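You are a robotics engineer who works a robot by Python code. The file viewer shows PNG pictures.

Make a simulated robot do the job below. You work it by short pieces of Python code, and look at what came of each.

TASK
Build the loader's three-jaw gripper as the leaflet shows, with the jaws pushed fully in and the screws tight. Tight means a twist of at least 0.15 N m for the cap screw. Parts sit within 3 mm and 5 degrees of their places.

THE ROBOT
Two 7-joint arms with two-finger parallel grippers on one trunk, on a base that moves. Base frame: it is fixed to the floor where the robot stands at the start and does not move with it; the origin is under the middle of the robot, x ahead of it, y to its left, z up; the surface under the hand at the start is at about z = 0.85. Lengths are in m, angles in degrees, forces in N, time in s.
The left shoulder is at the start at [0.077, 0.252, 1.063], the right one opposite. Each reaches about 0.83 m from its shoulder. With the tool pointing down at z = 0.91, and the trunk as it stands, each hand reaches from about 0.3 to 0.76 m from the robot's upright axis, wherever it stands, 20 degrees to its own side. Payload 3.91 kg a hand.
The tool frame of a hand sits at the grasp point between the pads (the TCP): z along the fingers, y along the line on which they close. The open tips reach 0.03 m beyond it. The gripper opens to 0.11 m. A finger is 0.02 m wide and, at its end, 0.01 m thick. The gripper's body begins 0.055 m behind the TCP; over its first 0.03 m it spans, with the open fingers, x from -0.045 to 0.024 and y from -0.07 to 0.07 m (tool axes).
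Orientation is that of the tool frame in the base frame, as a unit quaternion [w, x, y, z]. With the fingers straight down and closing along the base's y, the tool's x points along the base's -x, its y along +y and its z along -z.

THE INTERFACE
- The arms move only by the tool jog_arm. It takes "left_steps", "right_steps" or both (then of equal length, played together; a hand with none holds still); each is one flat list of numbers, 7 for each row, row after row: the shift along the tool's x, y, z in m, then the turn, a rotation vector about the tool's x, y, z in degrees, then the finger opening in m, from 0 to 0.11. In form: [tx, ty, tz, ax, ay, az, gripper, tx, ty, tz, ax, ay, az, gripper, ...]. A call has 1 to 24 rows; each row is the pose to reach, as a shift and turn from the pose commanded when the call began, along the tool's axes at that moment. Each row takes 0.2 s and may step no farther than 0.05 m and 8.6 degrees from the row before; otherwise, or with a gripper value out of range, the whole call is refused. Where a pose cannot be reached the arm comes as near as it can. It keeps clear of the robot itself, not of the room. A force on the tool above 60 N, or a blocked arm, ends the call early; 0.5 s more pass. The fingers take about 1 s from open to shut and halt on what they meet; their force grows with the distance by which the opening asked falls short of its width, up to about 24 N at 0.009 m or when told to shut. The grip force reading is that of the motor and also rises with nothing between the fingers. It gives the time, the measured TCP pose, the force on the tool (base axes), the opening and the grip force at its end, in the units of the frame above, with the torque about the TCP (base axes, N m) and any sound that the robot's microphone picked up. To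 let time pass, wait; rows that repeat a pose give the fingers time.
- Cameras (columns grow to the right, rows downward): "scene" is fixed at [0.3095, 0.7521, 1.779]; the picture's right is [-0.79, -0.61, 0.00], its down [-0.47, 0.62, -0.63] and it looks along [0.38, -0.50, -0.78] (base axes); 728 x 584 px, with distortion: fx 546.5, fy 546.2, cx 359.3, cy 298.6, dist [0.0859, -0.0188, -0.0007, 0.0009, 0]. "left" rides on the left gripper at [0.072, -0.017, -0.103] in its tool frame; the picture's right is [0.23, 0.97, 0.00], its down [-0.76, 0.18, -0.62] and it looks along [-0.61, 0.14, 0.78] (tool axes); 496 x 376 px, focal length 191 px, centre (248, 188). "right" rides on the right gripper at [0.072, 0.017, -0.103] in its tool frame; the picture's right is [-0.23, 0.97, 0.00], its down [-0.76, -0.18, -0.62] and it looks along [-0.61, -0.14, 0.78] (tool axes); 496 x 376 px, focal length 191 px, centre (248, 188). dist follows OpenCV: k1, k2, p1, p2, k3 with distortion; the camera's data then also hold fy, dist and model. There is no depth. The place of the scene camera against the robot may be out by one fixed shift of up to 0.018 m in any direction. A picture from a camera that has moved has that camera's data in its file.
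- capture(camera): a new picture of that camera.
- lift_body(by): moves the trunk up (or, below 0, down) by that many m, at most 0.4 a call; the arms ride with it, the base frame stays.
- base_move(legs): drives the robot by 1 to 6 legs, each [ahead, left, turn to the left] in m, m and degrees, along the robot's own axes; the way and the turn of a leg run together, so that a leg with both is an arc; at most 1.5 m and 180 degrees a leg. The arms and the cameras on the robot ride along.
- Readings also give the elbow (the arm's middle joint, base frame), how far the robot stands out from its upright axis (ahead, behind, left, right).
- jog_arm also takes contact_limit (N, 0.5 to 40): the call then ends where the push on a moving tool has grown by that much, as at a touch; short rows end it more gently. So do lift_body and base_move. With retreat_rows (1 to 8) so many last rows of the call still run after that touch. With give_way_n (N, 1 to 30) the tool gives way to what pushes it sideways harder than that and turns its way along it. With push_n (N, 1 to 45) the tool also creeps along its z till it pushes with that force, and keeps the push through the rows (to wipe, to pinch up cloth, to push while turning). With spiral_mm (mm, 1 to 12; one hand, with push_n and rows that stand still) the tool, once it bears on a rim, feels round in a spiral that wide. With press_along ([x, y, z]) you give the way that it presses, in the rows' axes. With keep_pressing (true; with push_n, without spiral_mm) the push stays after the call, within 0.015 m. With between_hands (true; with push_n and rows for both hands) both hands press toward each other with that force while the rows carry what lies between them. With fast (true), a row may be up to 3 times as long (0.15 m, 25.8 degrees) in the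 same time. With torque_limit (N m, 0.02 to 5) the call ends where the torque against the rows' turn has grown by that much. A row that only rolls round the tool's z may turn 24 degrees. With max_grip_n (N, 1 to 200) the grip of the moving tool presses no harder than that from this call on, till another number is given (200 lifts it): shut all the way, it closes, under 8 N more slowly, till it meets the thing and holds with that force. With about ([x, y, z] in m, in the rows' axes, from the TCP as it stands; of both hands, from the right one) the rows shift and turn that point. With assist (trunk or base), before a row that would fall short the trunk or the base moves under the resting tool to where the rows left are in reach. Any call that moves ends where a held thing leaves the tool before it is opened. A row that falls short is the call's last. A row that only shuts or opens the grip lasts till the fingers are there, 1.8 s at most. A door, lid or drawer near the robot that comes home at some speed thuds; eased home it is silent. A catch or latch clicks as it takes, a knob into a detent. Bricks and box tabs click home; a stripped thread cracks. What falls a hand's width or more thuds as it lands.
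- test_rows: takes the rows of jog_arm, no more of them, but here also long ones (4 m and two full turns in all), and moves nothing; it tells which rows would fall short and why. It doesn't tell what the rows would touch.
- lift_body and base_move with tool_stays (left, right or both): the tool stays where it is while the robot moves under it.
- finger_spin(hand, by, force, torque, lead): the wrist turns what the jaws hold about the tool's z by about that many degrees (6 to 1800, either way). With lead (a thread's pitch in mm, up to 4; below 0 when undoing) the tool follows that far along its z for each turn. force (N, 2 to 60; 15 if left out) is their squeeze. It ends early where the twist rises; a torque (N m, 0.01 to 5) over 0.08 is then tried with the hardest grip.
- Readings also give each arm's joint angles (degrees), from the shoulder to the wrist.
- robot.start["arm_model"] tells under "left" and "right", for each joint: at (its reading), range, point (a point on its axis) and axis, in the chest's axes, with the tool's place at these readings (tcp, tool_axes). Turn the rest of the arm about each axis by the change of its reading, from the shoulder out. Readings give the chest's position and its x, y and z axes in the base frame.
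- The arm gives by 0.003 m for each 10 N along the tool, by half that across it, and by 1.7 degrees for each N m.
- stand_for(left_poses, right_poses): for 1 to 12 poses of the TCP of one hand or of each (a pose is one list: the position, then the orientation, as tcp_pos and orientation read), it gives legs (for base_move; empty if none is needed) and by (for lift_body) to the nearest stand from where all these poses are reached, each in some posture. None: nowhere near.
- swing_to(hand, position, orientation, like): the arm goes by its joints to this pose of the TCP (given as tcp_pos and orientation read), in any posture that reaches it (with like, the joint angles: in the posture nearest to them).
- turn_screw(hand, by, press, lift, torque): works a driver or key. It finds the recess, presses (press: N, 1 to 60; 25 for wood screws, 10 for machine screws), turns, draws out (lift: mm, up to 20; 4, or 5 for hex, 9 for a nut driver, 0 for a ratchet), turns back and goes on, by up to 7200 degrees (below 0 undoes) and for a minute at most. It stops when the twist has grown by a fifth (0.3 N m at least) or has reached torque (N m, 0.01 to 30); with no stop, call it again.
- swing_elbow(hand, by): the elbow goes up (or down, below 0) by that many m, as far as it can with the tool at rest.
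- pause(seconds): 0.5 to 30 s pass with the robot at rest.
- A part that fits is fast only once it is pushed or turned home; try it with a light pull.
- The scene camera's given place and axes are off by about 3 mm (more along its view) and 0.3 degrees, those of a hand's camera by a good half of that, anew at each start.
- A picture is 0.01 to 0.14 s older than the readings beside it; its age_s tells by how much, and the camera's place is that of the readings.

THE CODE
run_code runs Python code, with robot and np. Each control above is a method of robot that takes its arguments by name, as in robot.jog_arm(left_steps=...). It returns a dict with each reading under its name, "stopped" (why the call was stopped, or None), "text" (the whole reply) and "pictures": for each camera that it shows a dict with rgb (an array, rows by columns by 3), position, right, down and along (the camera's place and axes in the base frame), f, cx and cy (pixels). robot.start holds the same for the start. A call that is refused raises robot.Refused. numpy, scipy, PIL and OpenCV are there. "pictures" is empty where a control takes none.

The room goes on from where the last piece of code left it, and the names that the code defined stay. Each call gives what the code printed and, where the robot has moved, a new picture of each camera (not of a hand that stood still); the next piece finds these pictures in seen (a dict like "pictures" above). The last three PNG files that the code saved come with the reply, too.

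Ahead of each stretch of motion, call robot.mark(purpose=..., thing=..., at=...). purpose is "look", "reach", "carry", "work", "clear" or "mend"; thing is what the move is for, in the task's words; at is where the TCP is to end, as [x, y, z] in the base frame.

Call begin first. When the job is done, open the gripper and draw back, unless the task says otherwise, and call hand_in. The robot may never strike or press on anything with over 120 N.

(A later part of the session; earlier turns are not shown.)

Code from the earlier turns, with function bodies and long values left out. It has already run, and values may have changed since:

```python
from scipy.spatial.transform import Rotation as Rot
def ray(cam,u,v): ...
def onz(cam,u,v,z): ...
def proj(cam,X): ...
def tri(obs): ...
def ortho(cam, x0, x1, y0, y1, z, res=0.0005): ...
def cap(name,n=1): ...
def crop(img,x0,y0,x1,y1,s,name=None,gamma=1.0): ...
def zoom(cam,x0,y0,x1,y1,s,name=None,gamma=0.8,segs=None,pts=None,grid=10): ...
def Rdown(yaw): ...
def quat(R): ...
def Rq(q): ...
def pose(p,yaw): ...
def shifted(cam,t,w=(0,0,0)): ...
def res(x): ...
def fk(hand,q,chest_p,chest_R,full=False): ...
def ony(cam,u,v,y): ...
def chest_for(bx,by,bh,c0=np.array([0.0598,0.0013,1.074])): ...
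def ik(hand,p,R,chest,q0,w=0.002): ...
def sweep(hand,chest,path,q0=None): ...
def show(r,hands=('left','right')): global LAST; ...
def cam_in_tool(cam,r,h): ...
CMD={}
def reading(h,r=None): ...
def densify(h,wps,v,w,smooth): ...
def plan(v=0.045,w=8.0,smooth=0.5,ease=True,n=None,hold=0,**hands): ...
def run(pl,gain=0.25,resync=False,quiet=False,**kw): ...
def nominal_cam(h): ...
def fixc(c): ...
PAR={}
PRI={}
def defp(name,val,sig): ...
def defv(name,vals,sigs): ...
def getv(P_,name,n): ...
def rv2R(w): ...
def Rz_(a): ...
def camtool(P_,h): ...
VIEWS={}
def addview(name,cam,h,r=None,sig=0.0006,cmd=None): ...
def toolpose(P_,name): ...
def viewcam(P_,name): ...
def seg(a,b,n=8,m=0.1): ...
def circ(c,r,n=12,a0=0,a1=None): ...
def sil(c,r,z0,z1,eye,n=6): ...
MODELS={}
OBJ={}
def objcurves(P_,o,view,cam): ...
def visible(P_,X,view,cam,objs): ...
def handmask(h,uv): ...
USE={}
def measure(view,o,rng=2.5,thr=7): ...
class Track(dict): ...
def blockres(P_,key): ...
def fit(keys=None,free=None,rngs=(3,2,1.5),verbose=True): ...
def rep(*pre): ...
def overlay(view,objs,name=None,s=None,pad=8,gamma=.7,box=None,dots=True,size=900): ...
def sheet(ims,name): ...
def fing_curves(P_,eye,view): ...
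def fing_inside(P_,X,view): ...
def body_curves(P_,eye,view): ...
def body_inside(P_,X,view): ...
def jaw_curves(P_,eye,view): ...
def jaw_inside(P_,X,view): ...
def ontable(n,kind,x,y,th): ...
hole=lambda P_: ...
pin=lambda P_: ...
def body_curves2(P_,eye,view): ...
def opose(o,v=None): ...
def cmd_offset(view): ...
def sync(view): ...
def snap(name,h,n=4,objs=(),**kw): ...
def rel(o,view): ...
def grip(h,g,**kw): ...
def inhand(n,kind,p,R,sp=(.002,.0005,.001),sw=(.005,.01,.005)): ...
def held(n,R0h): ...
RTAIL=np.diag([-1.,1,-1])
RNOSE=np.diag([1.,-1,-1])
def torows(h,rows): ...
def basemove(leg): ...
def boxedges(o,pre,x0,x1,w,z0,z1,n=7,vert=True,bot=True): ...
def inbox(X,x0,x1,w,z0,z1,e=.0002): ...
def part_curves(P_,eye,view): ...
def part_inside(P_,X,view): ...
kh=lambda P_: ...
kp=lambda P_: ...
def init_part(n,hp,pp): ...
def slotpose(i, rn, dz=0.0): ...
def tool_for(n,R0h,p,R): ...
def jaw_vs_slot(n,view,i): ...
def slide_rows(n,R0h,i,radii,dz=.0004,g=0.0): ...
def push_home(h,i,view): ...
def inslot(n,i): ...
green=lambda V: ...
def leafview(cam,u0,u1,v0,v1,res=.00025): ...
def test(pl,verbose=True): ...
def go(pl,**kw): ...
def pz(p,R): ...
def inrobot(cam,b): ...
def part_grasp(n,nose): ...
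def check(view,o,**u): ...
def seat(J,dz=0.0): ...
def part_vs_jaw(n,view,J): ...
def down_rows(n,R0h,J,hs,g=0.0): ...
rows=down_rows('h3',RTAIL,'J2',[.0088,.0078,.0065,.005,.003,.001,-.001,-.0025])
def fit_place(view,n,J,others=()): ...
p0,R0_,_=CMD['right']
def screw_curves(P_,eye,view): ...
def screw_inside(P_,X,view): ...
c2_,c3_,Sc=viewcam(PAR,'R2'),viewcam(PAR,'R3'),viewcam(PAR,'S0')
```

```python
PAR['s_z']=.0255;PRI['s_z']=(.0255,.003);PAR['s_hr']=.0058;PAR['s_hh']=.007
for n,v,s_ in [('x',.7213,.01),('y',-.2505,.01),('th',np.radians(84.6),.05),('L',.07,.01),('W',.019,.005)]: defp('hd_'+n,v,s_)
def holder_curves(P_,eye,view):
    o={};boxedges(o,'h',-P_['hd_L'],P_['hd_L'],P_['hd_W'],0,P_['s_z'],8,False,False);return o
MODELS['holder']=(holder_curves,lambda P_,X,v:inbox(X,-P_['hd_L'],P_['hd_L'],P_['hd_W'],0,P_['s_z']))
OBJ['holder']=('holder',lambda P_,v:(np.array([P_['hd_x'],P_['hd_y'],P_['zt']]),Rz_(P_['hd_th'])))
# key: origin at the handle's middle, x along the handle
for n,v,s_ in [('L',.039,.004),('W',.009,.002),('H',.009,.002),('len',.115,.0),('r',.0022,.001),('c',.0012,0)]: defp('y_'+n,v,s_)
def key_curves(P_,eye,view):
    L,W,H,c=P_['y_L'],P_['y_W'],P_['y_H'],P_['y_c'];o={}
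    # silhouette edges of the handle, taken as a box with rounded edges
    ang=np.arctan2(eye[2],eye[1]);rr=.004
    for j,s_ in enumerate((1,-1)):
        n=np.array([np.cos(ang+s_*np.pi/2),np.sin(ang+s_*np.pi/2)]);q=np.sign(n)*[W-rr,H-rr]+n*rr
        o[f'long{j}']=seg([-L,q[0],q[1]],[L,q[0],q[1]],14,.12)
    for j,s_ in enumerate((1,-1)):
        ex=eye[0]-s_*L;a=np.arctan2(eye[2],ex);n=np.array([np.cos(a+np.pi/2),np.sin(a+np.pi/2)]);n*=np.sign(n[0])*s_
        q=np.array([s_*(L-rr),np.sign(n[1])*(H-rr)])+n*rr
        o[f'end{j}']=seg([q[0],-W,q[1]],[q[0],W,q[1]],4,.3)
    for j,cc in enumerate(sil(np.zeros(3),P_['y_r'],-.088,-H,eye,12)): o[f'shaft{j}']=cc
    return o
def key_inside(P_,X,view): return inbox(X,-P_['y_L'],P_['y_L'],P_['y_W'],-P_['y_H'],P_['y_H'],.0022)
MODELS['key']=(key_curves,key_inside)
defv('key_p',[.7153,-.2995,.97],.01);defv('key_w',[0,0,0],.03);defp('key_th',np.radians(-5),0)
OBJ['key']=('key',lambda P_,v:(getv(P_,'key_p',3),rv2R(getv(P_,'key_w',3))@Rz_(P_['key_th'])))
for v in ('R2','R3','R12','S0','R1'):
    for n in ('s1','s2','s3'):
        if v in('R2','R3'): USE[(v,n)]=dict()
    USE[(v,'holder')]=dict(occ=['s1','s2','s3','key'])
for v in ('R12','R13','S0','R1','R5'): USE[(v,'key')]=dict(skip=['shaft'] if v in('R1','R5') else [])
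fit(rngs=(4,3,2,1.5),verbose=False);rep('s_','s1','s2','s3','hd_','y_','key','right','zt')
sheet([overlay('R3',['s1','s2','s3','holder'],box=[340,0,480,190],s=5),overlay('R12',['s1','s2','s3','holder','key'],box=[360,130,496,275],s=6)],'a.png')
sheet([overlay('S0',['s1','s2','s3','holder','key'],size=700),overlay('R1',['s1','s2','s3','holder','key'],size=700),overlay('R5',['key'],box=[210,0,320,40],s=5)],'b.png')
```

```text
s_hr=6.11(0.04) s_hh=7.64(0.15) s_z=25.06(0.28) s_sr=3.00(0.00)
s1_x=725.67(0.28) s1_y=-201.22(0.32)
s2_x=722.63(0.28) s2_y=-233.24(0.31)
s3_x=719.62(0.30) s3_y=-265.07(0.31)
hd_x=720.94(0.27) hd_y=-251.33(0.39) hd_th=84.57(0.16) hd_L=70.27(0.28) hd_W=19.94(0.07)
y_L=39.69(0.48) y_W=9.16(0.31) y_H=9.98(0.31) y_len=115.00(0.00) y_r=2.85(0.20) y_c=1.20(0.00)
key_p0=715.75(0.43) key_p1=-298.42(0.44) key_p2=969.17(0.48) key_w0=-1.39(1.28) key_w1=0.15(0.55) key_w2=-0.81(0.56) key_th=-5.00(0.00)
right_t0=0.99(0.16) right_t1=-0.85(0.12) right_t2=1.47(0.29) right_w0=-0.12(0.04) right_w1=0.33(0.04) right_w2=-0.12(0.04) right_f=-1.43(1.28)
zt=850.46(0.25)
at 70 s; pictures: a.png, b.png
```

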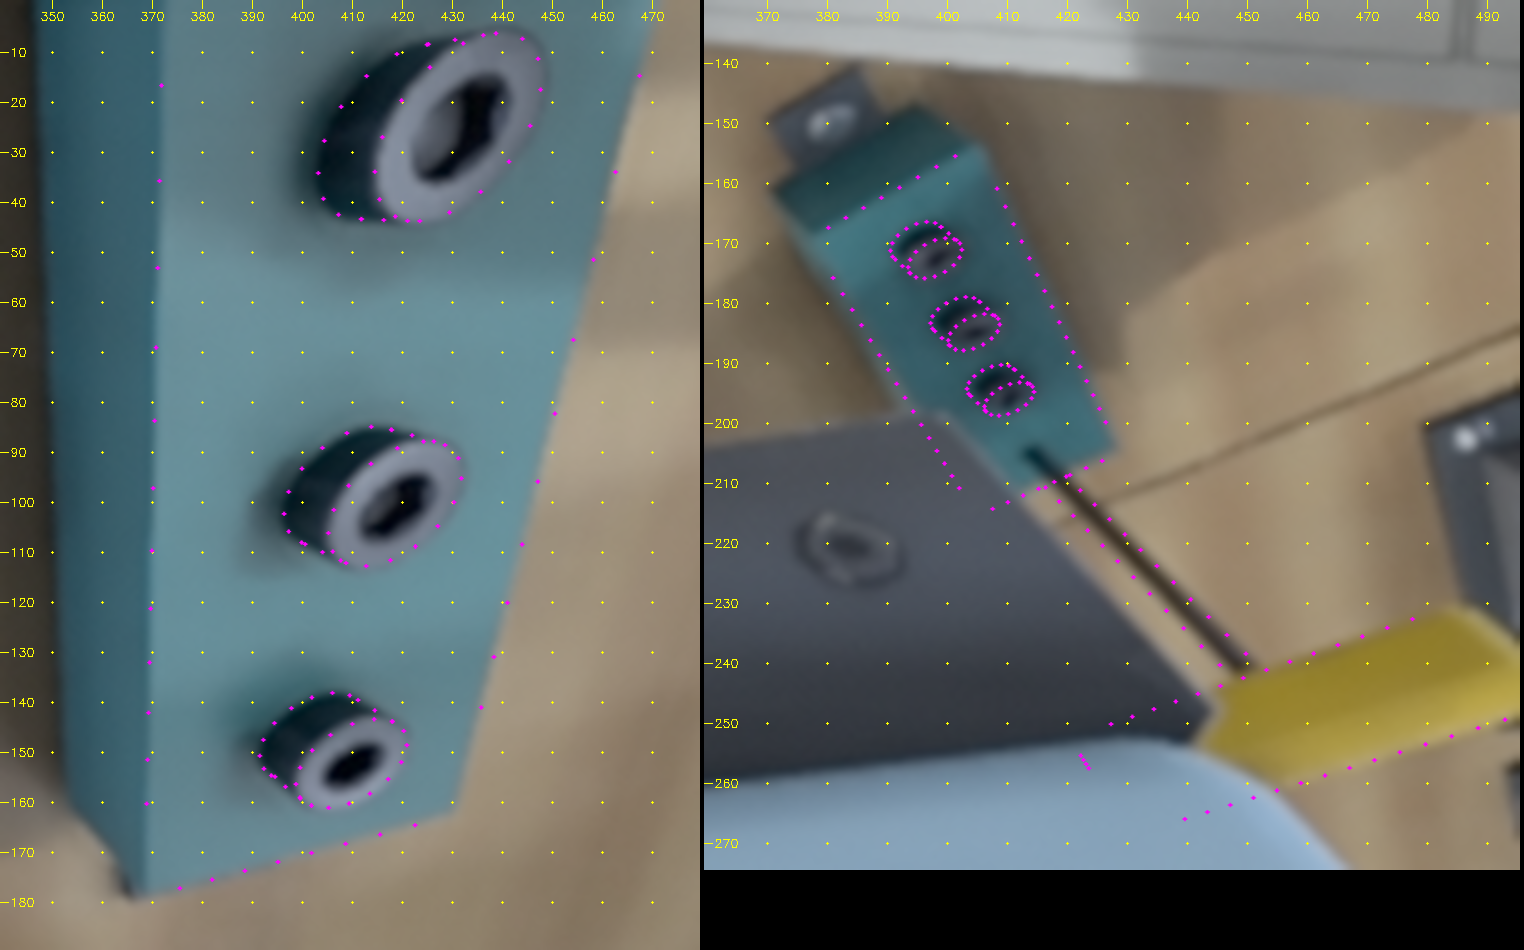

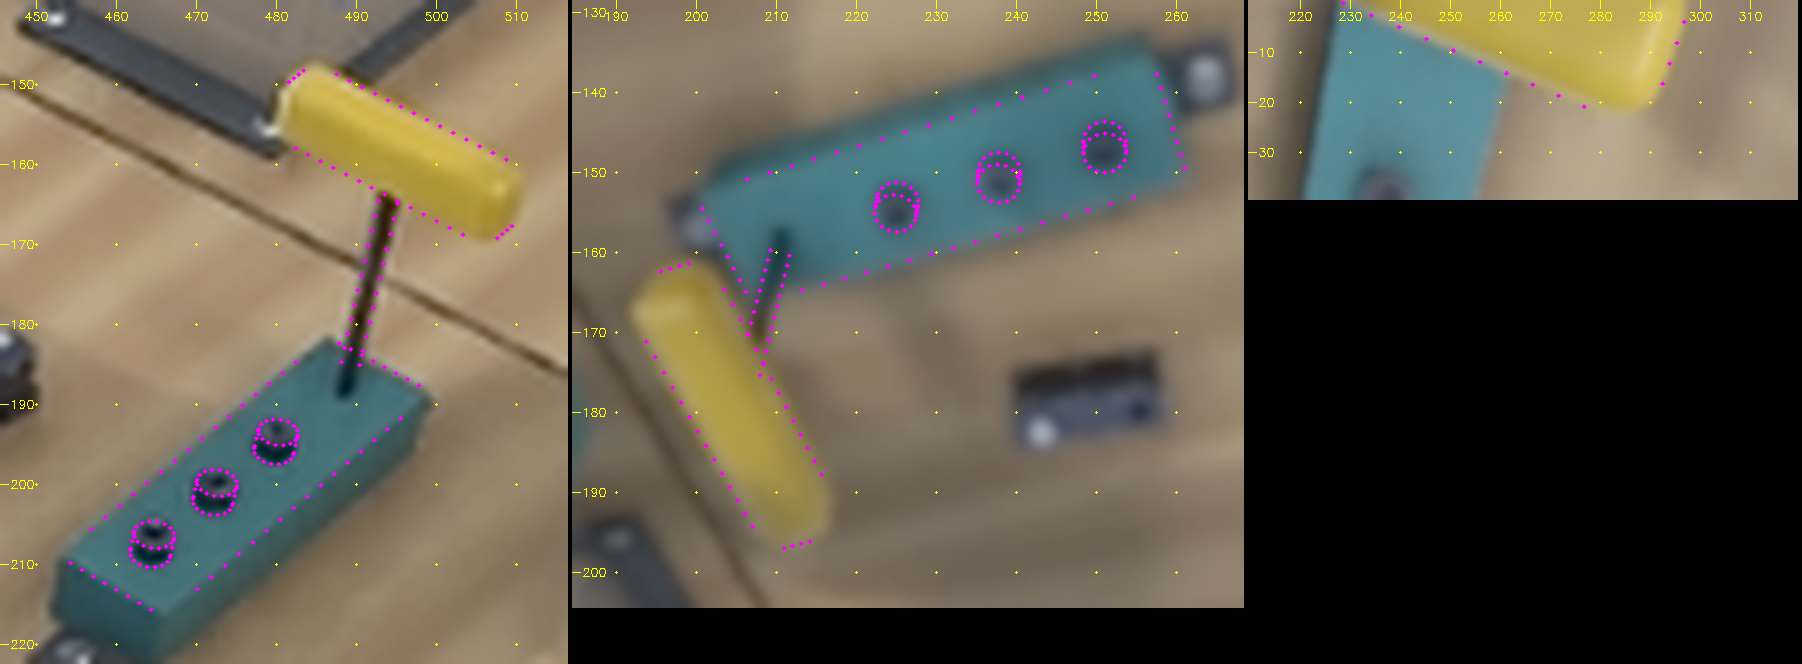

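```python
def onjaw(n,J):
    defv(n+'_p',[0,0,-.002],(.0007,.0005,.001));defp(n+'_th',0,.01)
    def pf(P_,v,n=n,J=J):
        p,R=OBJ[J][1](P_,v);return p+R@(getv(P_,n+'_p',3)+[0,0,P_['j_H']]),R@Rz_(P_[n+'_th'])
    OBJ[n]=('part',pf)
onjaw('F2','J2')
robot.mark(purpose='clear',thing='finger on the far-left jaw',at=list(map(float,CMD['right'][0]+[0,0,.05])))
r=grip('right',.034)
tp,tR=tool_for('h1',RNOSE,*seat('J1',.012));print(tp)
def screw_grasp(n,yaw,off):
    R=Rdown(yaw);return opose(n)[0]+[0,0,.03+.0015]-R[:,0]*off,R
gs,Rs=screw_grasp('s2',-88,-.003)
q0=CMD['right'][0];p0=CMD['left'][0]
pl=plan(right=[(q0+[0,0,.06],None,.034),((.69,-.14,1.06),-100,.028),(gs+[0,0,.10],Rs,.024),(gs+[0,0,.04],Rs,.024)],
        left=[((.56,.2,1.06),-110),((.56,.04,1.07),-80),((.61,-.04,1.07),-67),(tp+[0,0,.018],tR),(tp,tR)],smooth=.45)
robot.mark(purpose='carry',thing='finger onto the far-right jaw',at=list(map(float,tp-[0,0,.014])))
r=go(pl)
snap('L23','left');snap('R15','right')
fit_place('L23','h1','J1',['F2'])
overlay('L23',['h1','body','J0','J1','J2','F2'],'a.png',box=[150,20,400,220],s=5)
overlay('R15',['s1','s2','s3','holder'],'b.png',box=[190,60,310,210],s=6)
```

```text
right rows 1 read-cmd mm [ 0.1  0.  -0.1] deg [-0.08 -0.06  0.21]
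t 70.4 stopped None base [0.1592, -0.0202, 0.2]
right [0.6351, 0.026, 1.0117] yaw -125.23 z [ 0.0044  0.0045 -1.    ] F [-0.2, -0.4, 0.3] T [-0.02, -0.01, -0.02] gap 0.0336 0.0 q [139.7, 4.6, -90.8, 83.6, -72.3, 92.3, 24.6]
["right joints allow a turn about the tool's z of: [170.0, -200.0]"]
[ 0.63   -0.0409  1.0264]
every row is in reach
right rows 12 read-cmd mm [0.9 0.2 0.4] deg [ 0.08  0.08 -0.06]
left rows 12 read-cmd mm [ 0.7  0.3 -0.8] deg [0.18 0.06 0.16]
t 73.4 stopped None base [0.1592, -0.0202, 0.2]
right [0.7234, -0.23, 0.9474] yaw -88.06 z [-0.0014  0.0014 -1.    ] F [-0.6, -0.2, 0.6] T [0.04, 0.01, -0.02] gap 0.0236 0.1 q [129.0, 37.7, -90.0, 89.5, -84.1, 94.4, -39.9]
left [0.6307, -0.0406, 1.0256] yaw -65.25 z [-0.0017  0.0011 -1.    ] F [0.1, 1.2, -1.7] T [0.01, -0.01, -0.01] gap 0.0215 24.2 q [143.3, 9.1, -92.8, 87.7, 111.5, -91.7, 12.9]
["left joints allow a turn about the tool's z of: [190.0, -170.0]", "right joints allow a turn about the tool's z of: [210.0, -130.0]"]
h1_p0=-20.47(0.21) h1_p1=-0.00(0.16) h1_p2=69.56(0.28) h1_w0=-0.09(0.27) h1_w1=0.11(0.25) h1_w2=-0.11(0.25)
at pin mm [ 0.53 -1.32 11.46] at screw hole [ 0.53 -1.42 11.32] turn deg [-0.07 -0.25  0.18]
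at 73 s; pictures: scene, right, left, a.png, b.png
```

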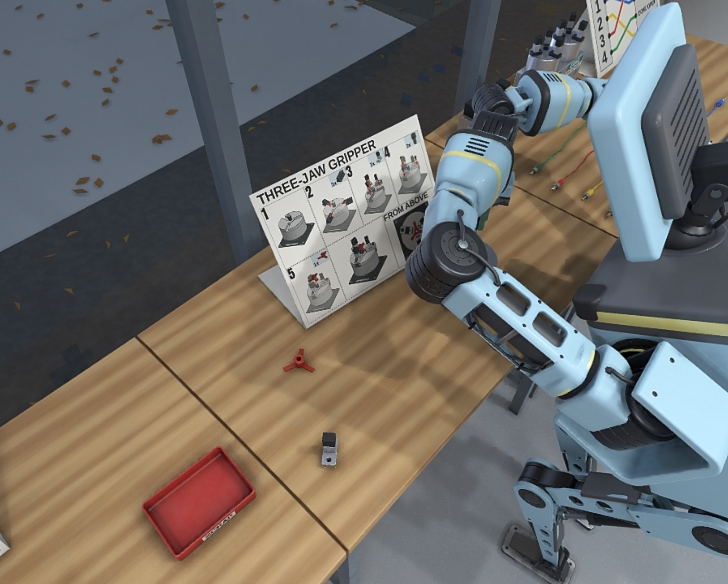

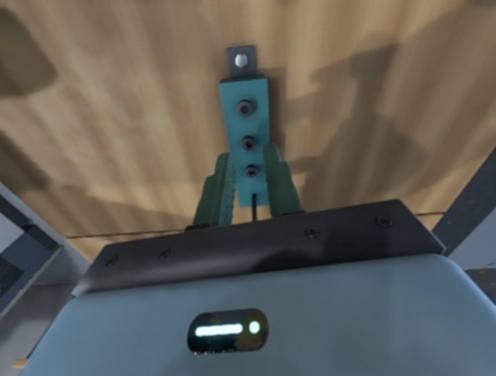

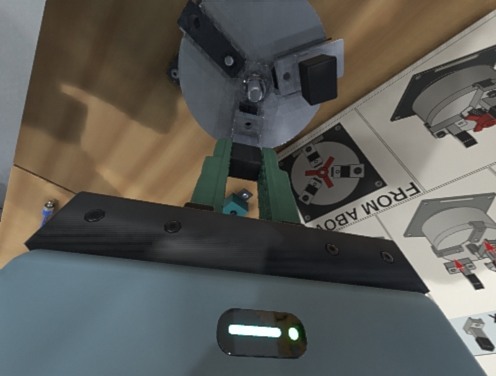

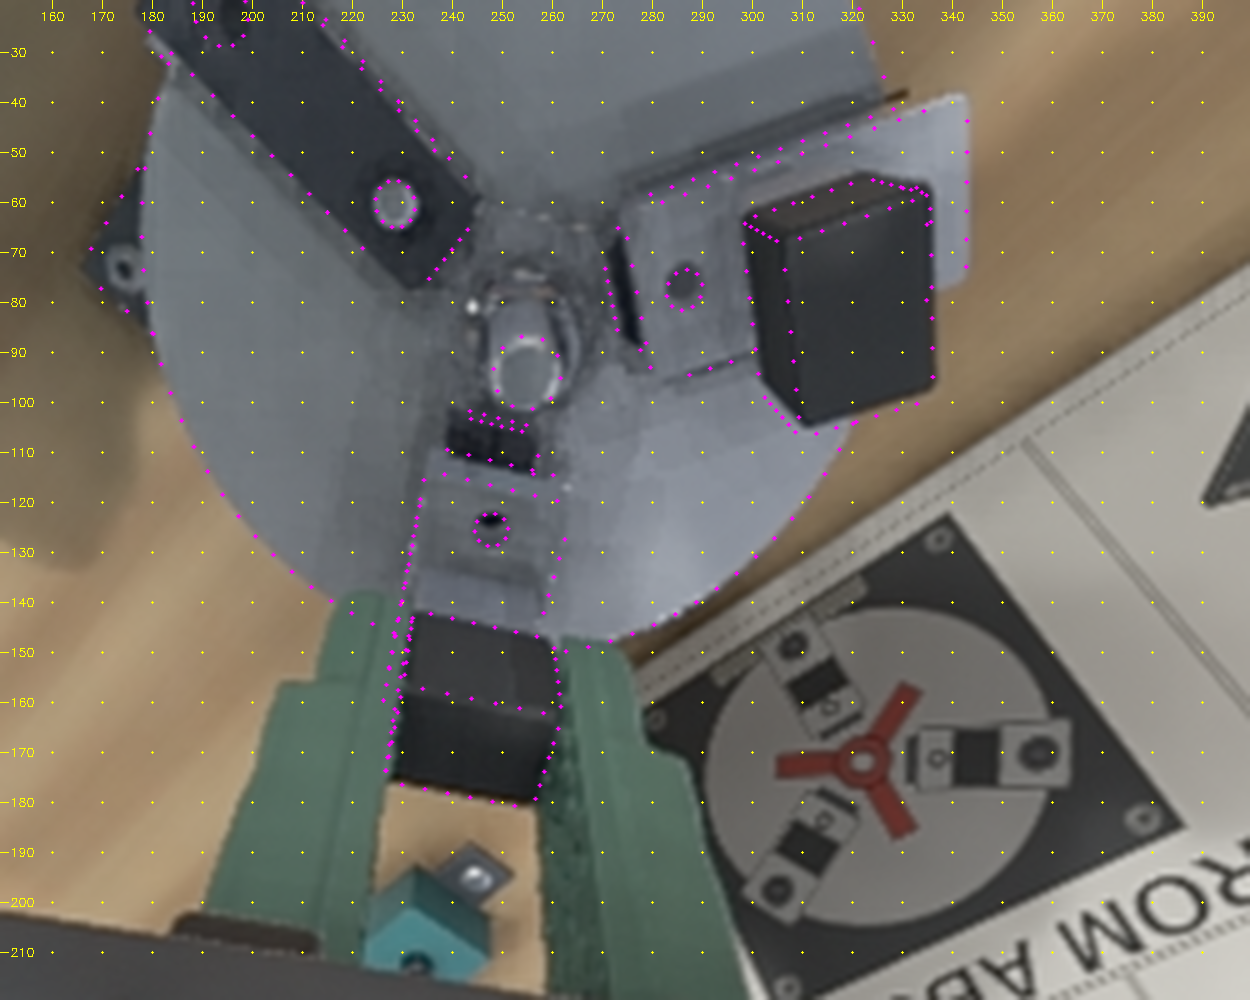

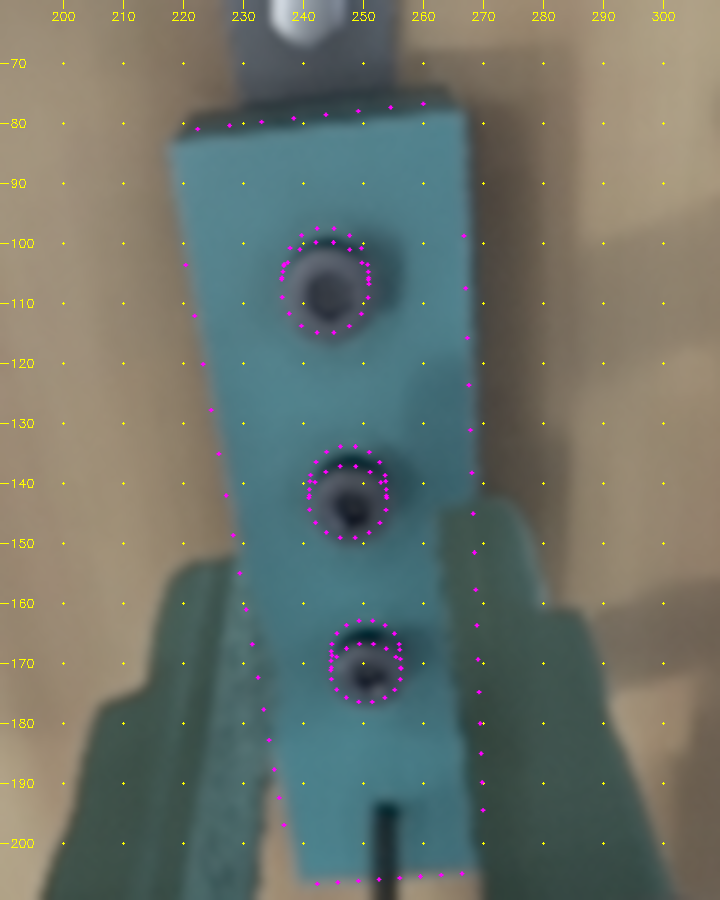

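```python
USE[('L23','F2')]=dict(occ=['h1','body'],skip=['hole','pin'])
for o in ('s1','s2','s3','holder'): USE[('R15',o)]=dict(occ=['s1','s2','s3'],mask=green(VIEWS['R15']))
fit(rngs=(2.5,1.5),verbose=False);rep('F2','J0','J1','J2','s1','s2','s3');part_vs_jaw('h1','L23','J1');sync('L23');sync('R15')
rows=down_rows('h1',RNOSE,'J1',[.010,.0085,.007,.005,.003,.001,-.001,-.003,-.005,-.0065])
r=go({'left':rows},contact_limit=7,gain=0)
snap('L24','left');fit_place('L24','h1','J1',['F2'])
overlay('L24',['h1','body','J0','J1','J2','F2'],'a.png',box=[190,50,350,190],s=7)
```

```text
F2_p0=-0.26(0.20) F2_p1=-0.56(0.24) F2_p2=-2.44(0.45) F2_th=0.22(0.25)
J0_r=16.25(0.09) J0_s=0.33(0.07)
J1_r=16.10(0.09) J1_s=-0.38(0.08)
J2_r=15.86(0.11) J2_s=-0.00(0.20)
s1_x=725.61(0.26) s1_y=-201.49(0.27)
s2_x=722.61(0.26) s2_y=-233.44(0.27)
s3_x=719.59(0.27) s3_y=-265.33(0.28)
at pin mm [ 0.48 -1.3  11.38] at screw hole [ 0.48 -1.39 11.24] turn deg [-0.06 -0.24  0.15]
sync mm [ 1.07  0.59 -0.4 ] deg [0.21 0.05 0.06]
sync mm [0.74 1.05 0.83] deg [0.09 0.07 0.03]
every row is in reach
left rows 10 read-cmd mm [0.4 0.1 3.9] deg [-0.17 -0.28  0.11]
t 76.1 stopped stopped in row 10 (left hand): the force on the tool changed by as much as was asked; the commanded pose now lies on the row's line, as far along as the tool got base [0.1591, -0.0202, 0.2]
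left [0.6306, -0.0408, 1.0118] yaw -65.35 z [ 0.004  -0.0049 -1.    ] F [0.3, -0.3, 0.7] T [0.08, -0.02, -0.02] gap 0.0215 23.8 q [142.0, 9.5, -93.2, 89.4, 110.0, -90.2, 14.0]
["left joints allow a turn about the tool's z of: [190.0, -170.0]", "stopped in row 10 (left hand): the force on the tool changed by as much as was asked; the commanded pose now lies on the row's line, as far along as the tool got"]
h1_p0=-20.33(0.20) h1_p1=-0.04(0.16) h1_p2=69.52(0.28) h1_w0=-0.10(0.27) h1_w1=0.18(0.24) h1_w2=-0.13(0.24)
at pin mm [ 0.42  0.4  -2.26] at screw hole [ 0.42  0.32 -2.2 ] turn deg [-0.24  0.1   0.14]
at 76 s; pictures: scene, left, a.png
```

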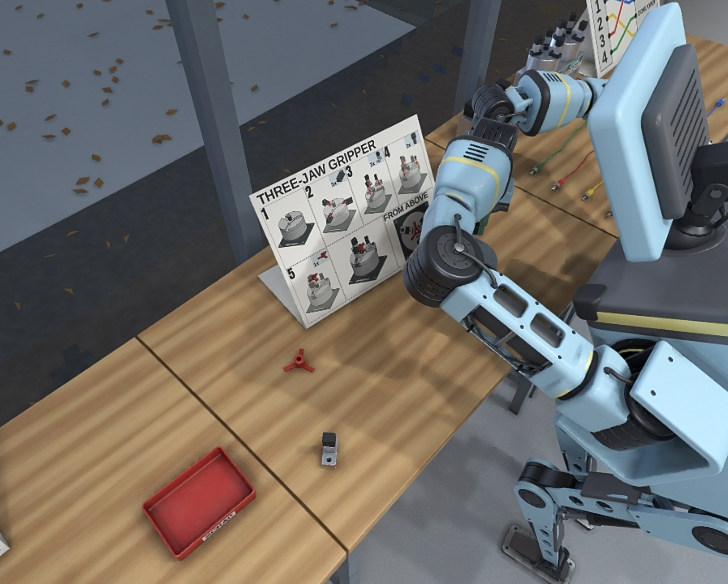

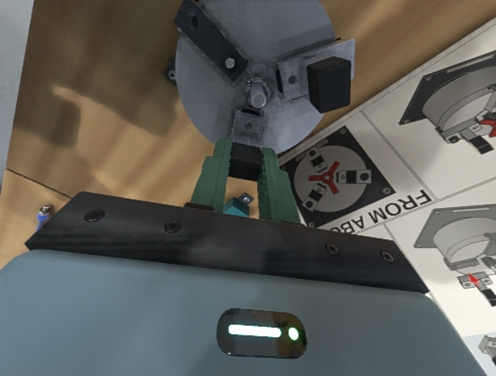

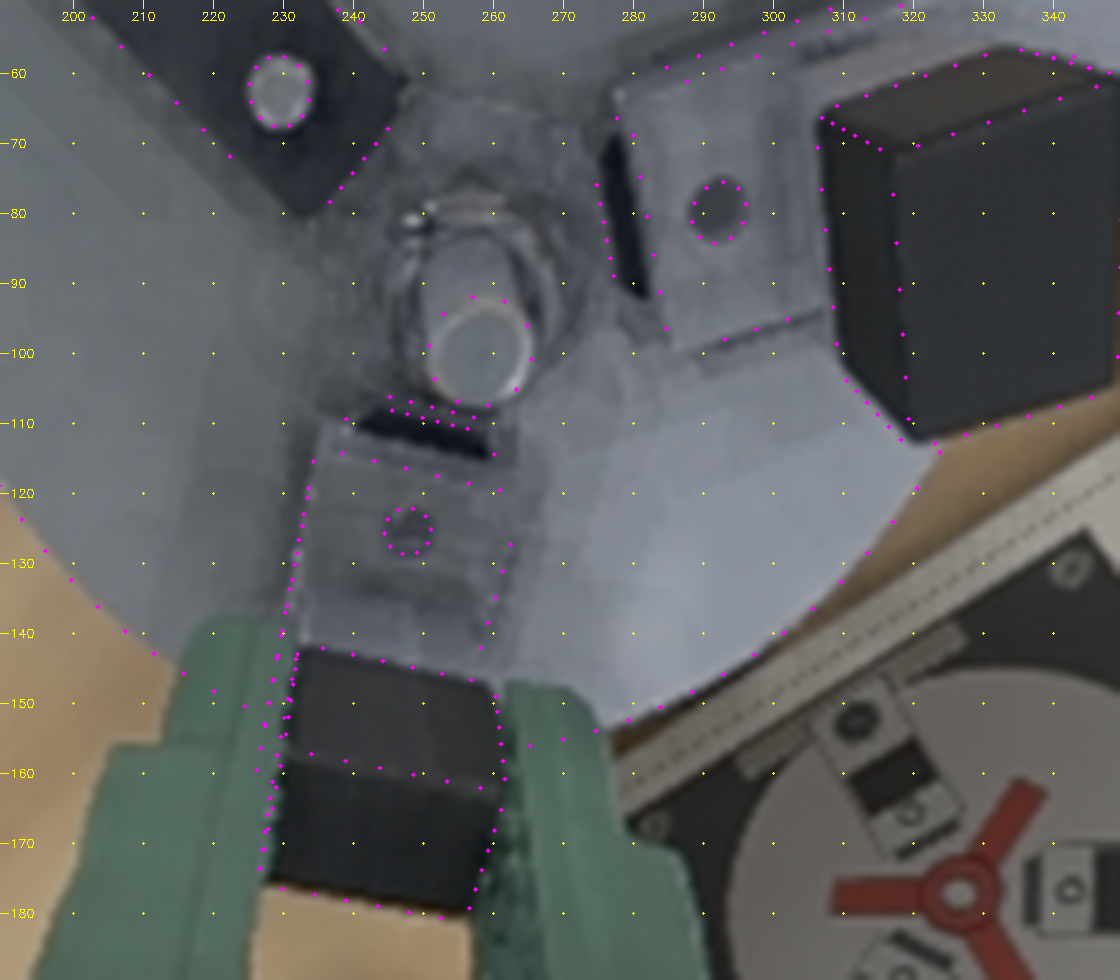

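```python
onjaw('F1','J1')
robot.mark(purpose='clear',thing='finger on the far-right jaw',at=list(map(float,CMD['left'][0]+[0,0,.06])))
r=grip('left',.034)
g2,y2=part_grasp('f2',False);p0=CMD['left'][0];gs,Rs=screw_grasp('s2',-88,-.003)
pl=plan(left=[(p0+[0,0,.07],None,.034),((.60,.2,1.06),-60,.04),(g2+[0,-.02,.085],y2,.042),(g2+[0,0,.04],y2,.040)],right=[(gs+[0,0,.02],Rs,.022),(gs+[0,0,.0003],Rs,.022)],smooth=.5)
robot.mark(purpose='reach',thing='last finger',at=list(map(float,g2)))
r=go(pl)
snap('L25','left');snap('R16','right')
ok=check('L25','f2',skip=['hole','pin'])
for o in ('s1','s2','s3','holder'): USE[('R16',o)]=dict(occ=['s1','s2','s3'],mask=green(VIEWS['R16']))
fit([k for k in USE if k[0]=='R16'],free=['R16_'],rngs=(3,2,1.5));print(rel('s2','R16')[0])
sheet([overlay('L25',['f2'],pad=30,size=800),overlay('R16',['s1','s2','s3','holder'],box=[190,70,310,220],s=6)],'a.png')
```

```text
left rows 1 read-cmd mm [-1.2 -0.4 -1.2] deg [-0.01 -0.24  0.11]
t 76.7 stopped None base [0.1591, -0.0202, 0.2]
left [0.6294, -0.0412, 1.0106] yaw -65.35 z [ 0.0034 -0.0022 -1.    ] F [0.6, -0.2, -1.3] T [0.01, -0.01, -0.01] gap 0.0338 0.0 q [142.0, 9.4, -93.2, 89.5, 110.0, -90.2, 14.1]
["left joints allow a turn about the tool's z of: [190.0, -170.0]"]
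every row is in reach
left rows 16 read-cmd mm [ 0.5 -1.2 -0.9] deg [-0.11 -0.2  -0.23]
right rows 16 read-cmd mm [ 0.1 -0.5 -1.2] deg [ 0.16  0.   -0.06]
t 80.3 stopped None base [0.1592, -0.0202, 0.2]
left [0.5963, 0.4732, 0.9575] yaw -55.69 z [ 0.0035 -0.0019 -1.    ] F [-0.5, -0.1, -0.3] T [0.0, -0.02, -0.02] gap 0.0408 0.1 q [137.8, 82.4, -94.7, 103.6, 94.8, -100.2, -34.1]
right [0.7226, -0.2309, 0.9062] yaw -88.06 z [-0.      0.0028 -1.    ] F [0.7, -0.2, -0.5] T [0.02, -0.03, 0.01] gap 0.0218 0.0 q [125.6, 38.4, -91.2, 91.0, -86.9, 91.0, -39.4]
["left joints allow a turn about the tool's z of: [130.0, -200.0]", "right joints allow a turn about the tool's z of: [210.0, -130.0]"]
{'L25/f2': (88, 0.13)}
f2 in tool [ 21.3   0.3 107.6]
{'R16/s1': (20, 0.22), 'R16/s2': (12, 0.05), 'R16/s3': (21, 0.1), 'R16/holder': (12, 0.14)}
[-0.0039  0.0004  0.0322]
at 80 s; pictures: scene, right, left, a.png
```

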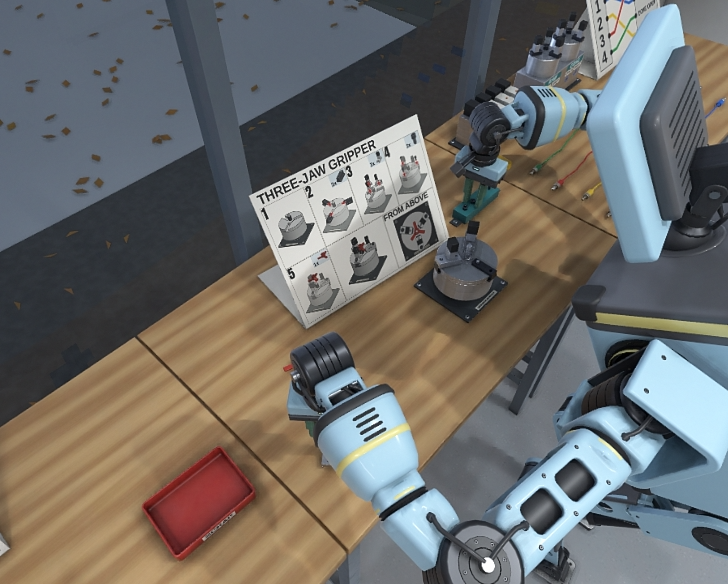

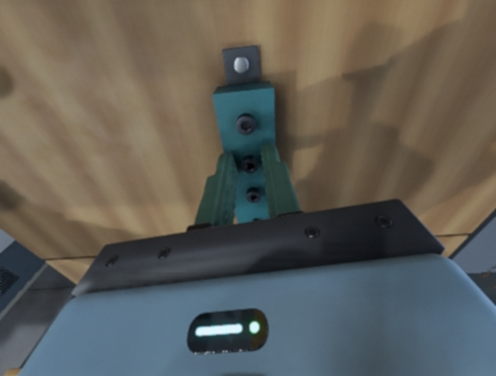

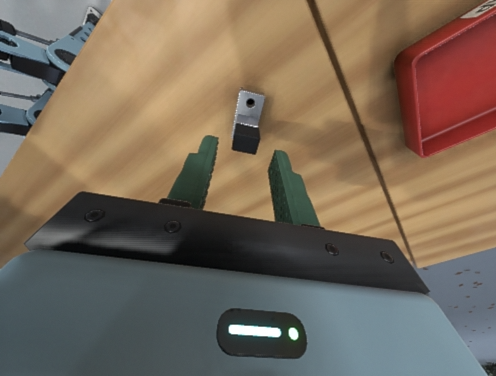

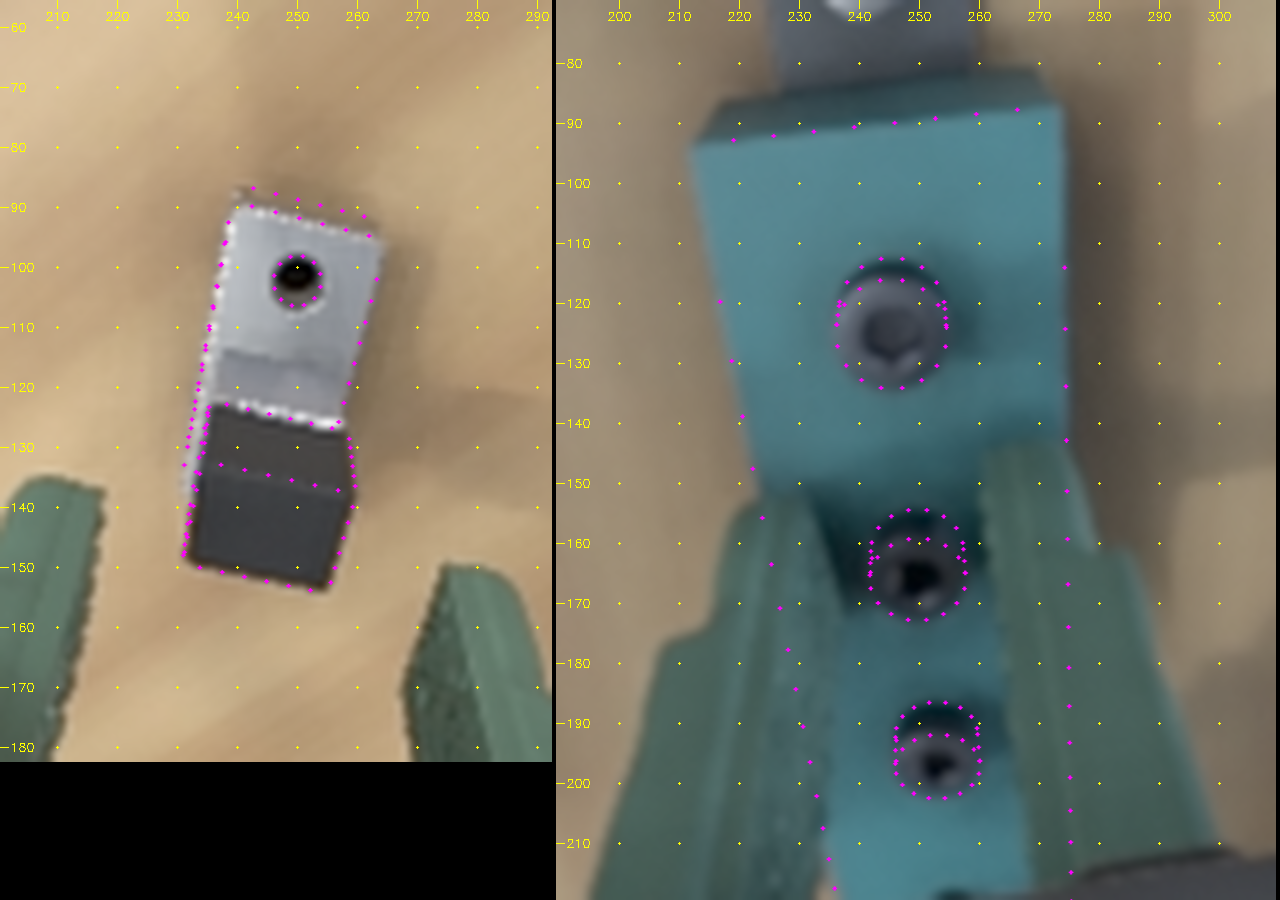

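```python
sync('L25');sync('R16')
g2,y2=part_grasp('f2',False)
pl=plan(left=[(g2+[0,0,.02],y2,.038),(g2,y2,.036)],v=.025,smooth=.3)
pl['right']=[(CMD['right'][0],CMD['right'][1],0.0)]*len(pl['left'])
r=go(pl)
snap('L26','left');snap('R17','right')
ok=check('L26','f2',skip=['hole','pin'])
def inhand_from(n,o,view,kind,R0h):
    a,Rr=rel(o,view);inhand(n,kind,[a[0],0,a[2]],R0h,sp=(.001,.0004,.0003),sw=(.004,.003,.004))
    w=Rot.from_matrix(Rr@R0h.T).as_rotvec();defp(n+'_w1',w[1],.003)
if ok:
    sync('L26');r=grip('left',0.0);snap('L27','left')
    inhand_from('h2','f2','L26','part',RTAIL);USE[('L27','h2')]=dict(mask=green(VIEWS['L27']),skip=['hole','pin'])
    fit([('L27','h2')],free=['h2_'],rngs=(2.5,1.5));rep('h2')
RS=np.diag([-1.,1,-1]);a=rel('s2','R16')[0];inhand('hs2','screw',[a[0],0,a[2]],RS,sp=(.001,.0004,.0003),sw=(.01,.01,0))
sheet([overlay('L27',['h2'],pad=30,size=800),overlay('R17',['hs2'],box=[215,135,285,195],s=12,gamma=.5)],'a.png')
```

```text
sync mm [-0.28 -0.31 -0.1 ] deg [-0.1  -0.13 -0.12]
sync mm [-0.45  0.87  0.67] deg [0.11 0.01 0.01]
every row is in reach
left rows 4 read-cmd mm [-0.5 -0.5 -0.9] deg [-0.05 -0.1   0.43]
right rows 4 read-cmd mm [ 0.6 -1.2 -1.7] deg [ 0.01 -0.   -0.06]
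t 81.8 stopped None base [0.1592, -0.0202, 0.2]
left [0.5953, 0.4739, 0.9175] yaw -55.03 z [ 0.0018 -0.0009 -1.    ] F [0.4, -0.1, 0.5] T [-0.02, -0.01, -0.02] gap 0.0371 0.0 q [133.1, 83.4, -97.3, 104.9, 92.4, -93.7, -33.6]
right [0.7227, -0.2309, 0.906] yaw -88.06 z [-0.      0.0028 -1.    ] F [0.7, 0.3, 0.3] T [0.02, 0.02, 0.01] gap 0.0115 24.4 q [125.0, 38.4, -91.5, 90.9, -87.2, 90.5, -39.5]
["left joints allow a turn about the tool's z of: [130.0, -200.0]", "right joints allow a turn about the tool's z of: [210.0, -130.0]"]
{'L26/f2': (91, 0.12)}
f2 in tool [20.   1.3 67.6]
sync mm [-1.22 -0.07 -0.11] deg [-0.03 -0.09  0.32]
left rows 1 read-cmd mm [ 1.  -0.4 -0.5] deg [-0.01  0.01 -0.5 ]
t 82.4 stopped None base [0.1592, -0.0202, 0.2]
left [0.5954, 0.4738, 0.9176] yaw -55.54 z [ 0.0018 -0.0009 -1.    ] F [0.6, -0.3, 0.1] T [-0.02, -0.03, -0.03] gap 0.0219 24.0 q [133.1, 83.4, -97.3, 104.9, 92.4, -93.7, -34.1]
["left joints allow a turn about the tool's z of: [130.0, -200.0]"]
{'L27/h2': (46, 0.13)}
h2_p0=20.04(0.14) h2_p1=-0.12(0.09) h2_p2=67.64(0.24) h2_w0=-0.01(0.22) h2_w1=0.09(0.16) h2_w2=-0.11(0.21)
at 82 s; pictures: scene, right, left, a.png
```

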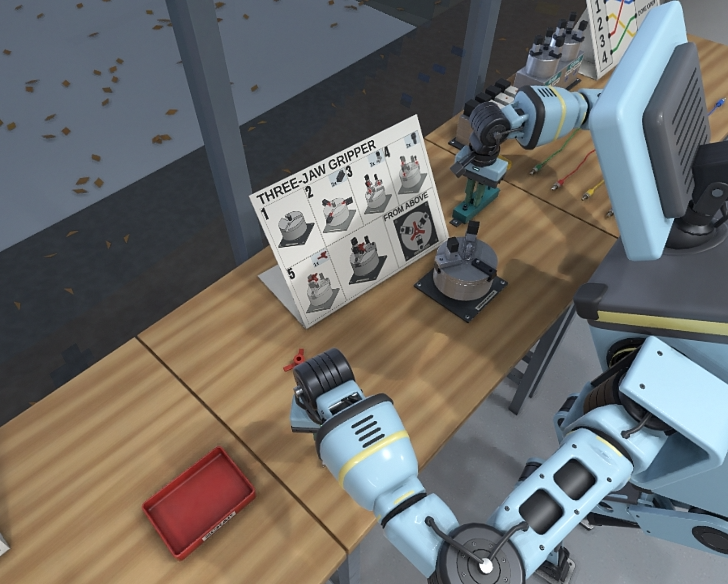

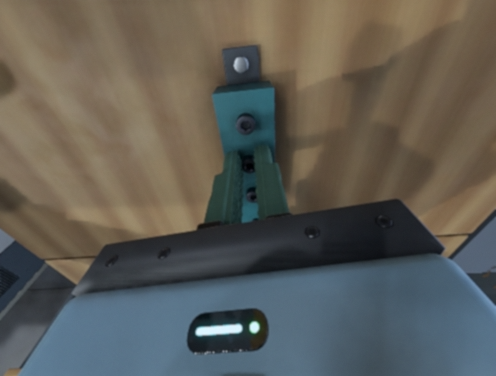

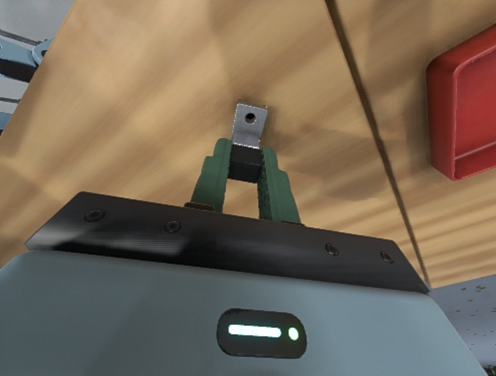

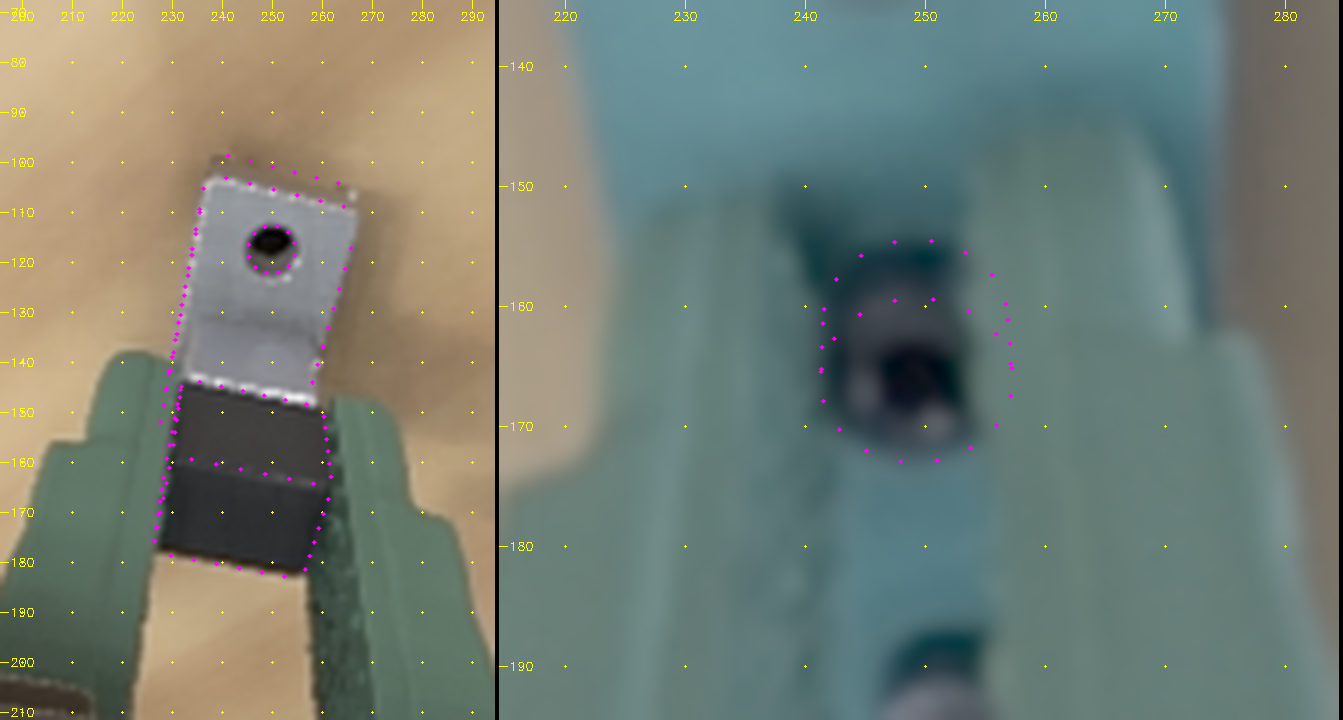

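```python
tp,tR=tool_for('h2',RTAIL,*seat('J0',.012));print(tp)
p0=CMD['left'][0];q0=CMD['right'][0]
pl=plan(left=[(p0+[0,0,.06],None),((.56,.25,1.05),-30),((.56,.04,1.06),-8),(tp+[0,0,.018],tR),(tp,tR)],right=[(q0+[0,0,.06],None),((.71,-.22,1.03),-100)],smooth=.45)
robot.mark(purpose='carry',thing='finger onto the front jaw',at=list(map(float,tp-[0,0,.014])))
r=go(pl)
snap('L28','left');snap('R18','right')
fit_place('L28','h2','J0',['F2','F1'])
overlay('L28',['h2','body','J0','J1','J2','F2','F1'],'a.png',box=[150,50,350,220],s=6)
overlay('R18',['hs2'],'b.png',box=[215,125,285,195],s=12,gamma=.6)
```

```text
[ 0.5744 -0.0018  1.0246]
every row is in reach
left rows 15 read-cmd mm [-0.5 -0.4 -1.2] deg [ 0.01 -0.14 -0.27]
right rows 15 read-cmd mm [-0.2 -1.6  0. ] deg [ 0.07 -0.09  0.18]
t 85.9 stopped None base [0.1591, -0.0202, 0.2]
left [0.5739, -0.0022, 1.0234] yaw -5.73 z [ 0.004  -0.0002 -1.    ] F [0.0, -0.1, -1.4] T [-0.03, 0.02, 0.0] gap 0.0213 23.9 q [148.3, 17.4, -94.9, 105.2, 115.3, -86.6, 80.3]
right [0.7098, -0.2216, 1.03] yaw -99.82 z [ 0.0015  0.0013 -1.    ] F [-0.9, -0.6, -0.8] T [0.01, -0.04, -0.02] gap 0.0115 24.2 q [135.7, 36.0, -85.8, 88.2, -78.7, 102.6, -26.3]
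["left joints allow a turn about the tool's z of: [260.0, -100.0]", "right joints allow a turn about the tool's z of: [200.0, -140.0]"]
h2_p0=20.01(0.13) h2_p1=-0.13(0.09) h2_p2=67.66(0.23) h2_w0=-0.01(0.22) h2_w1=0.09(0.16) h2_w2=-0.13(0.21)
at pin mm [-0.55 -1.78 12.42] at screw hole [-0.55 -1.63 12.32] turn deg [-0.01 -0.17 -0.26]
at 86 s; pictures: scene, right, left, a.png, b.png
```

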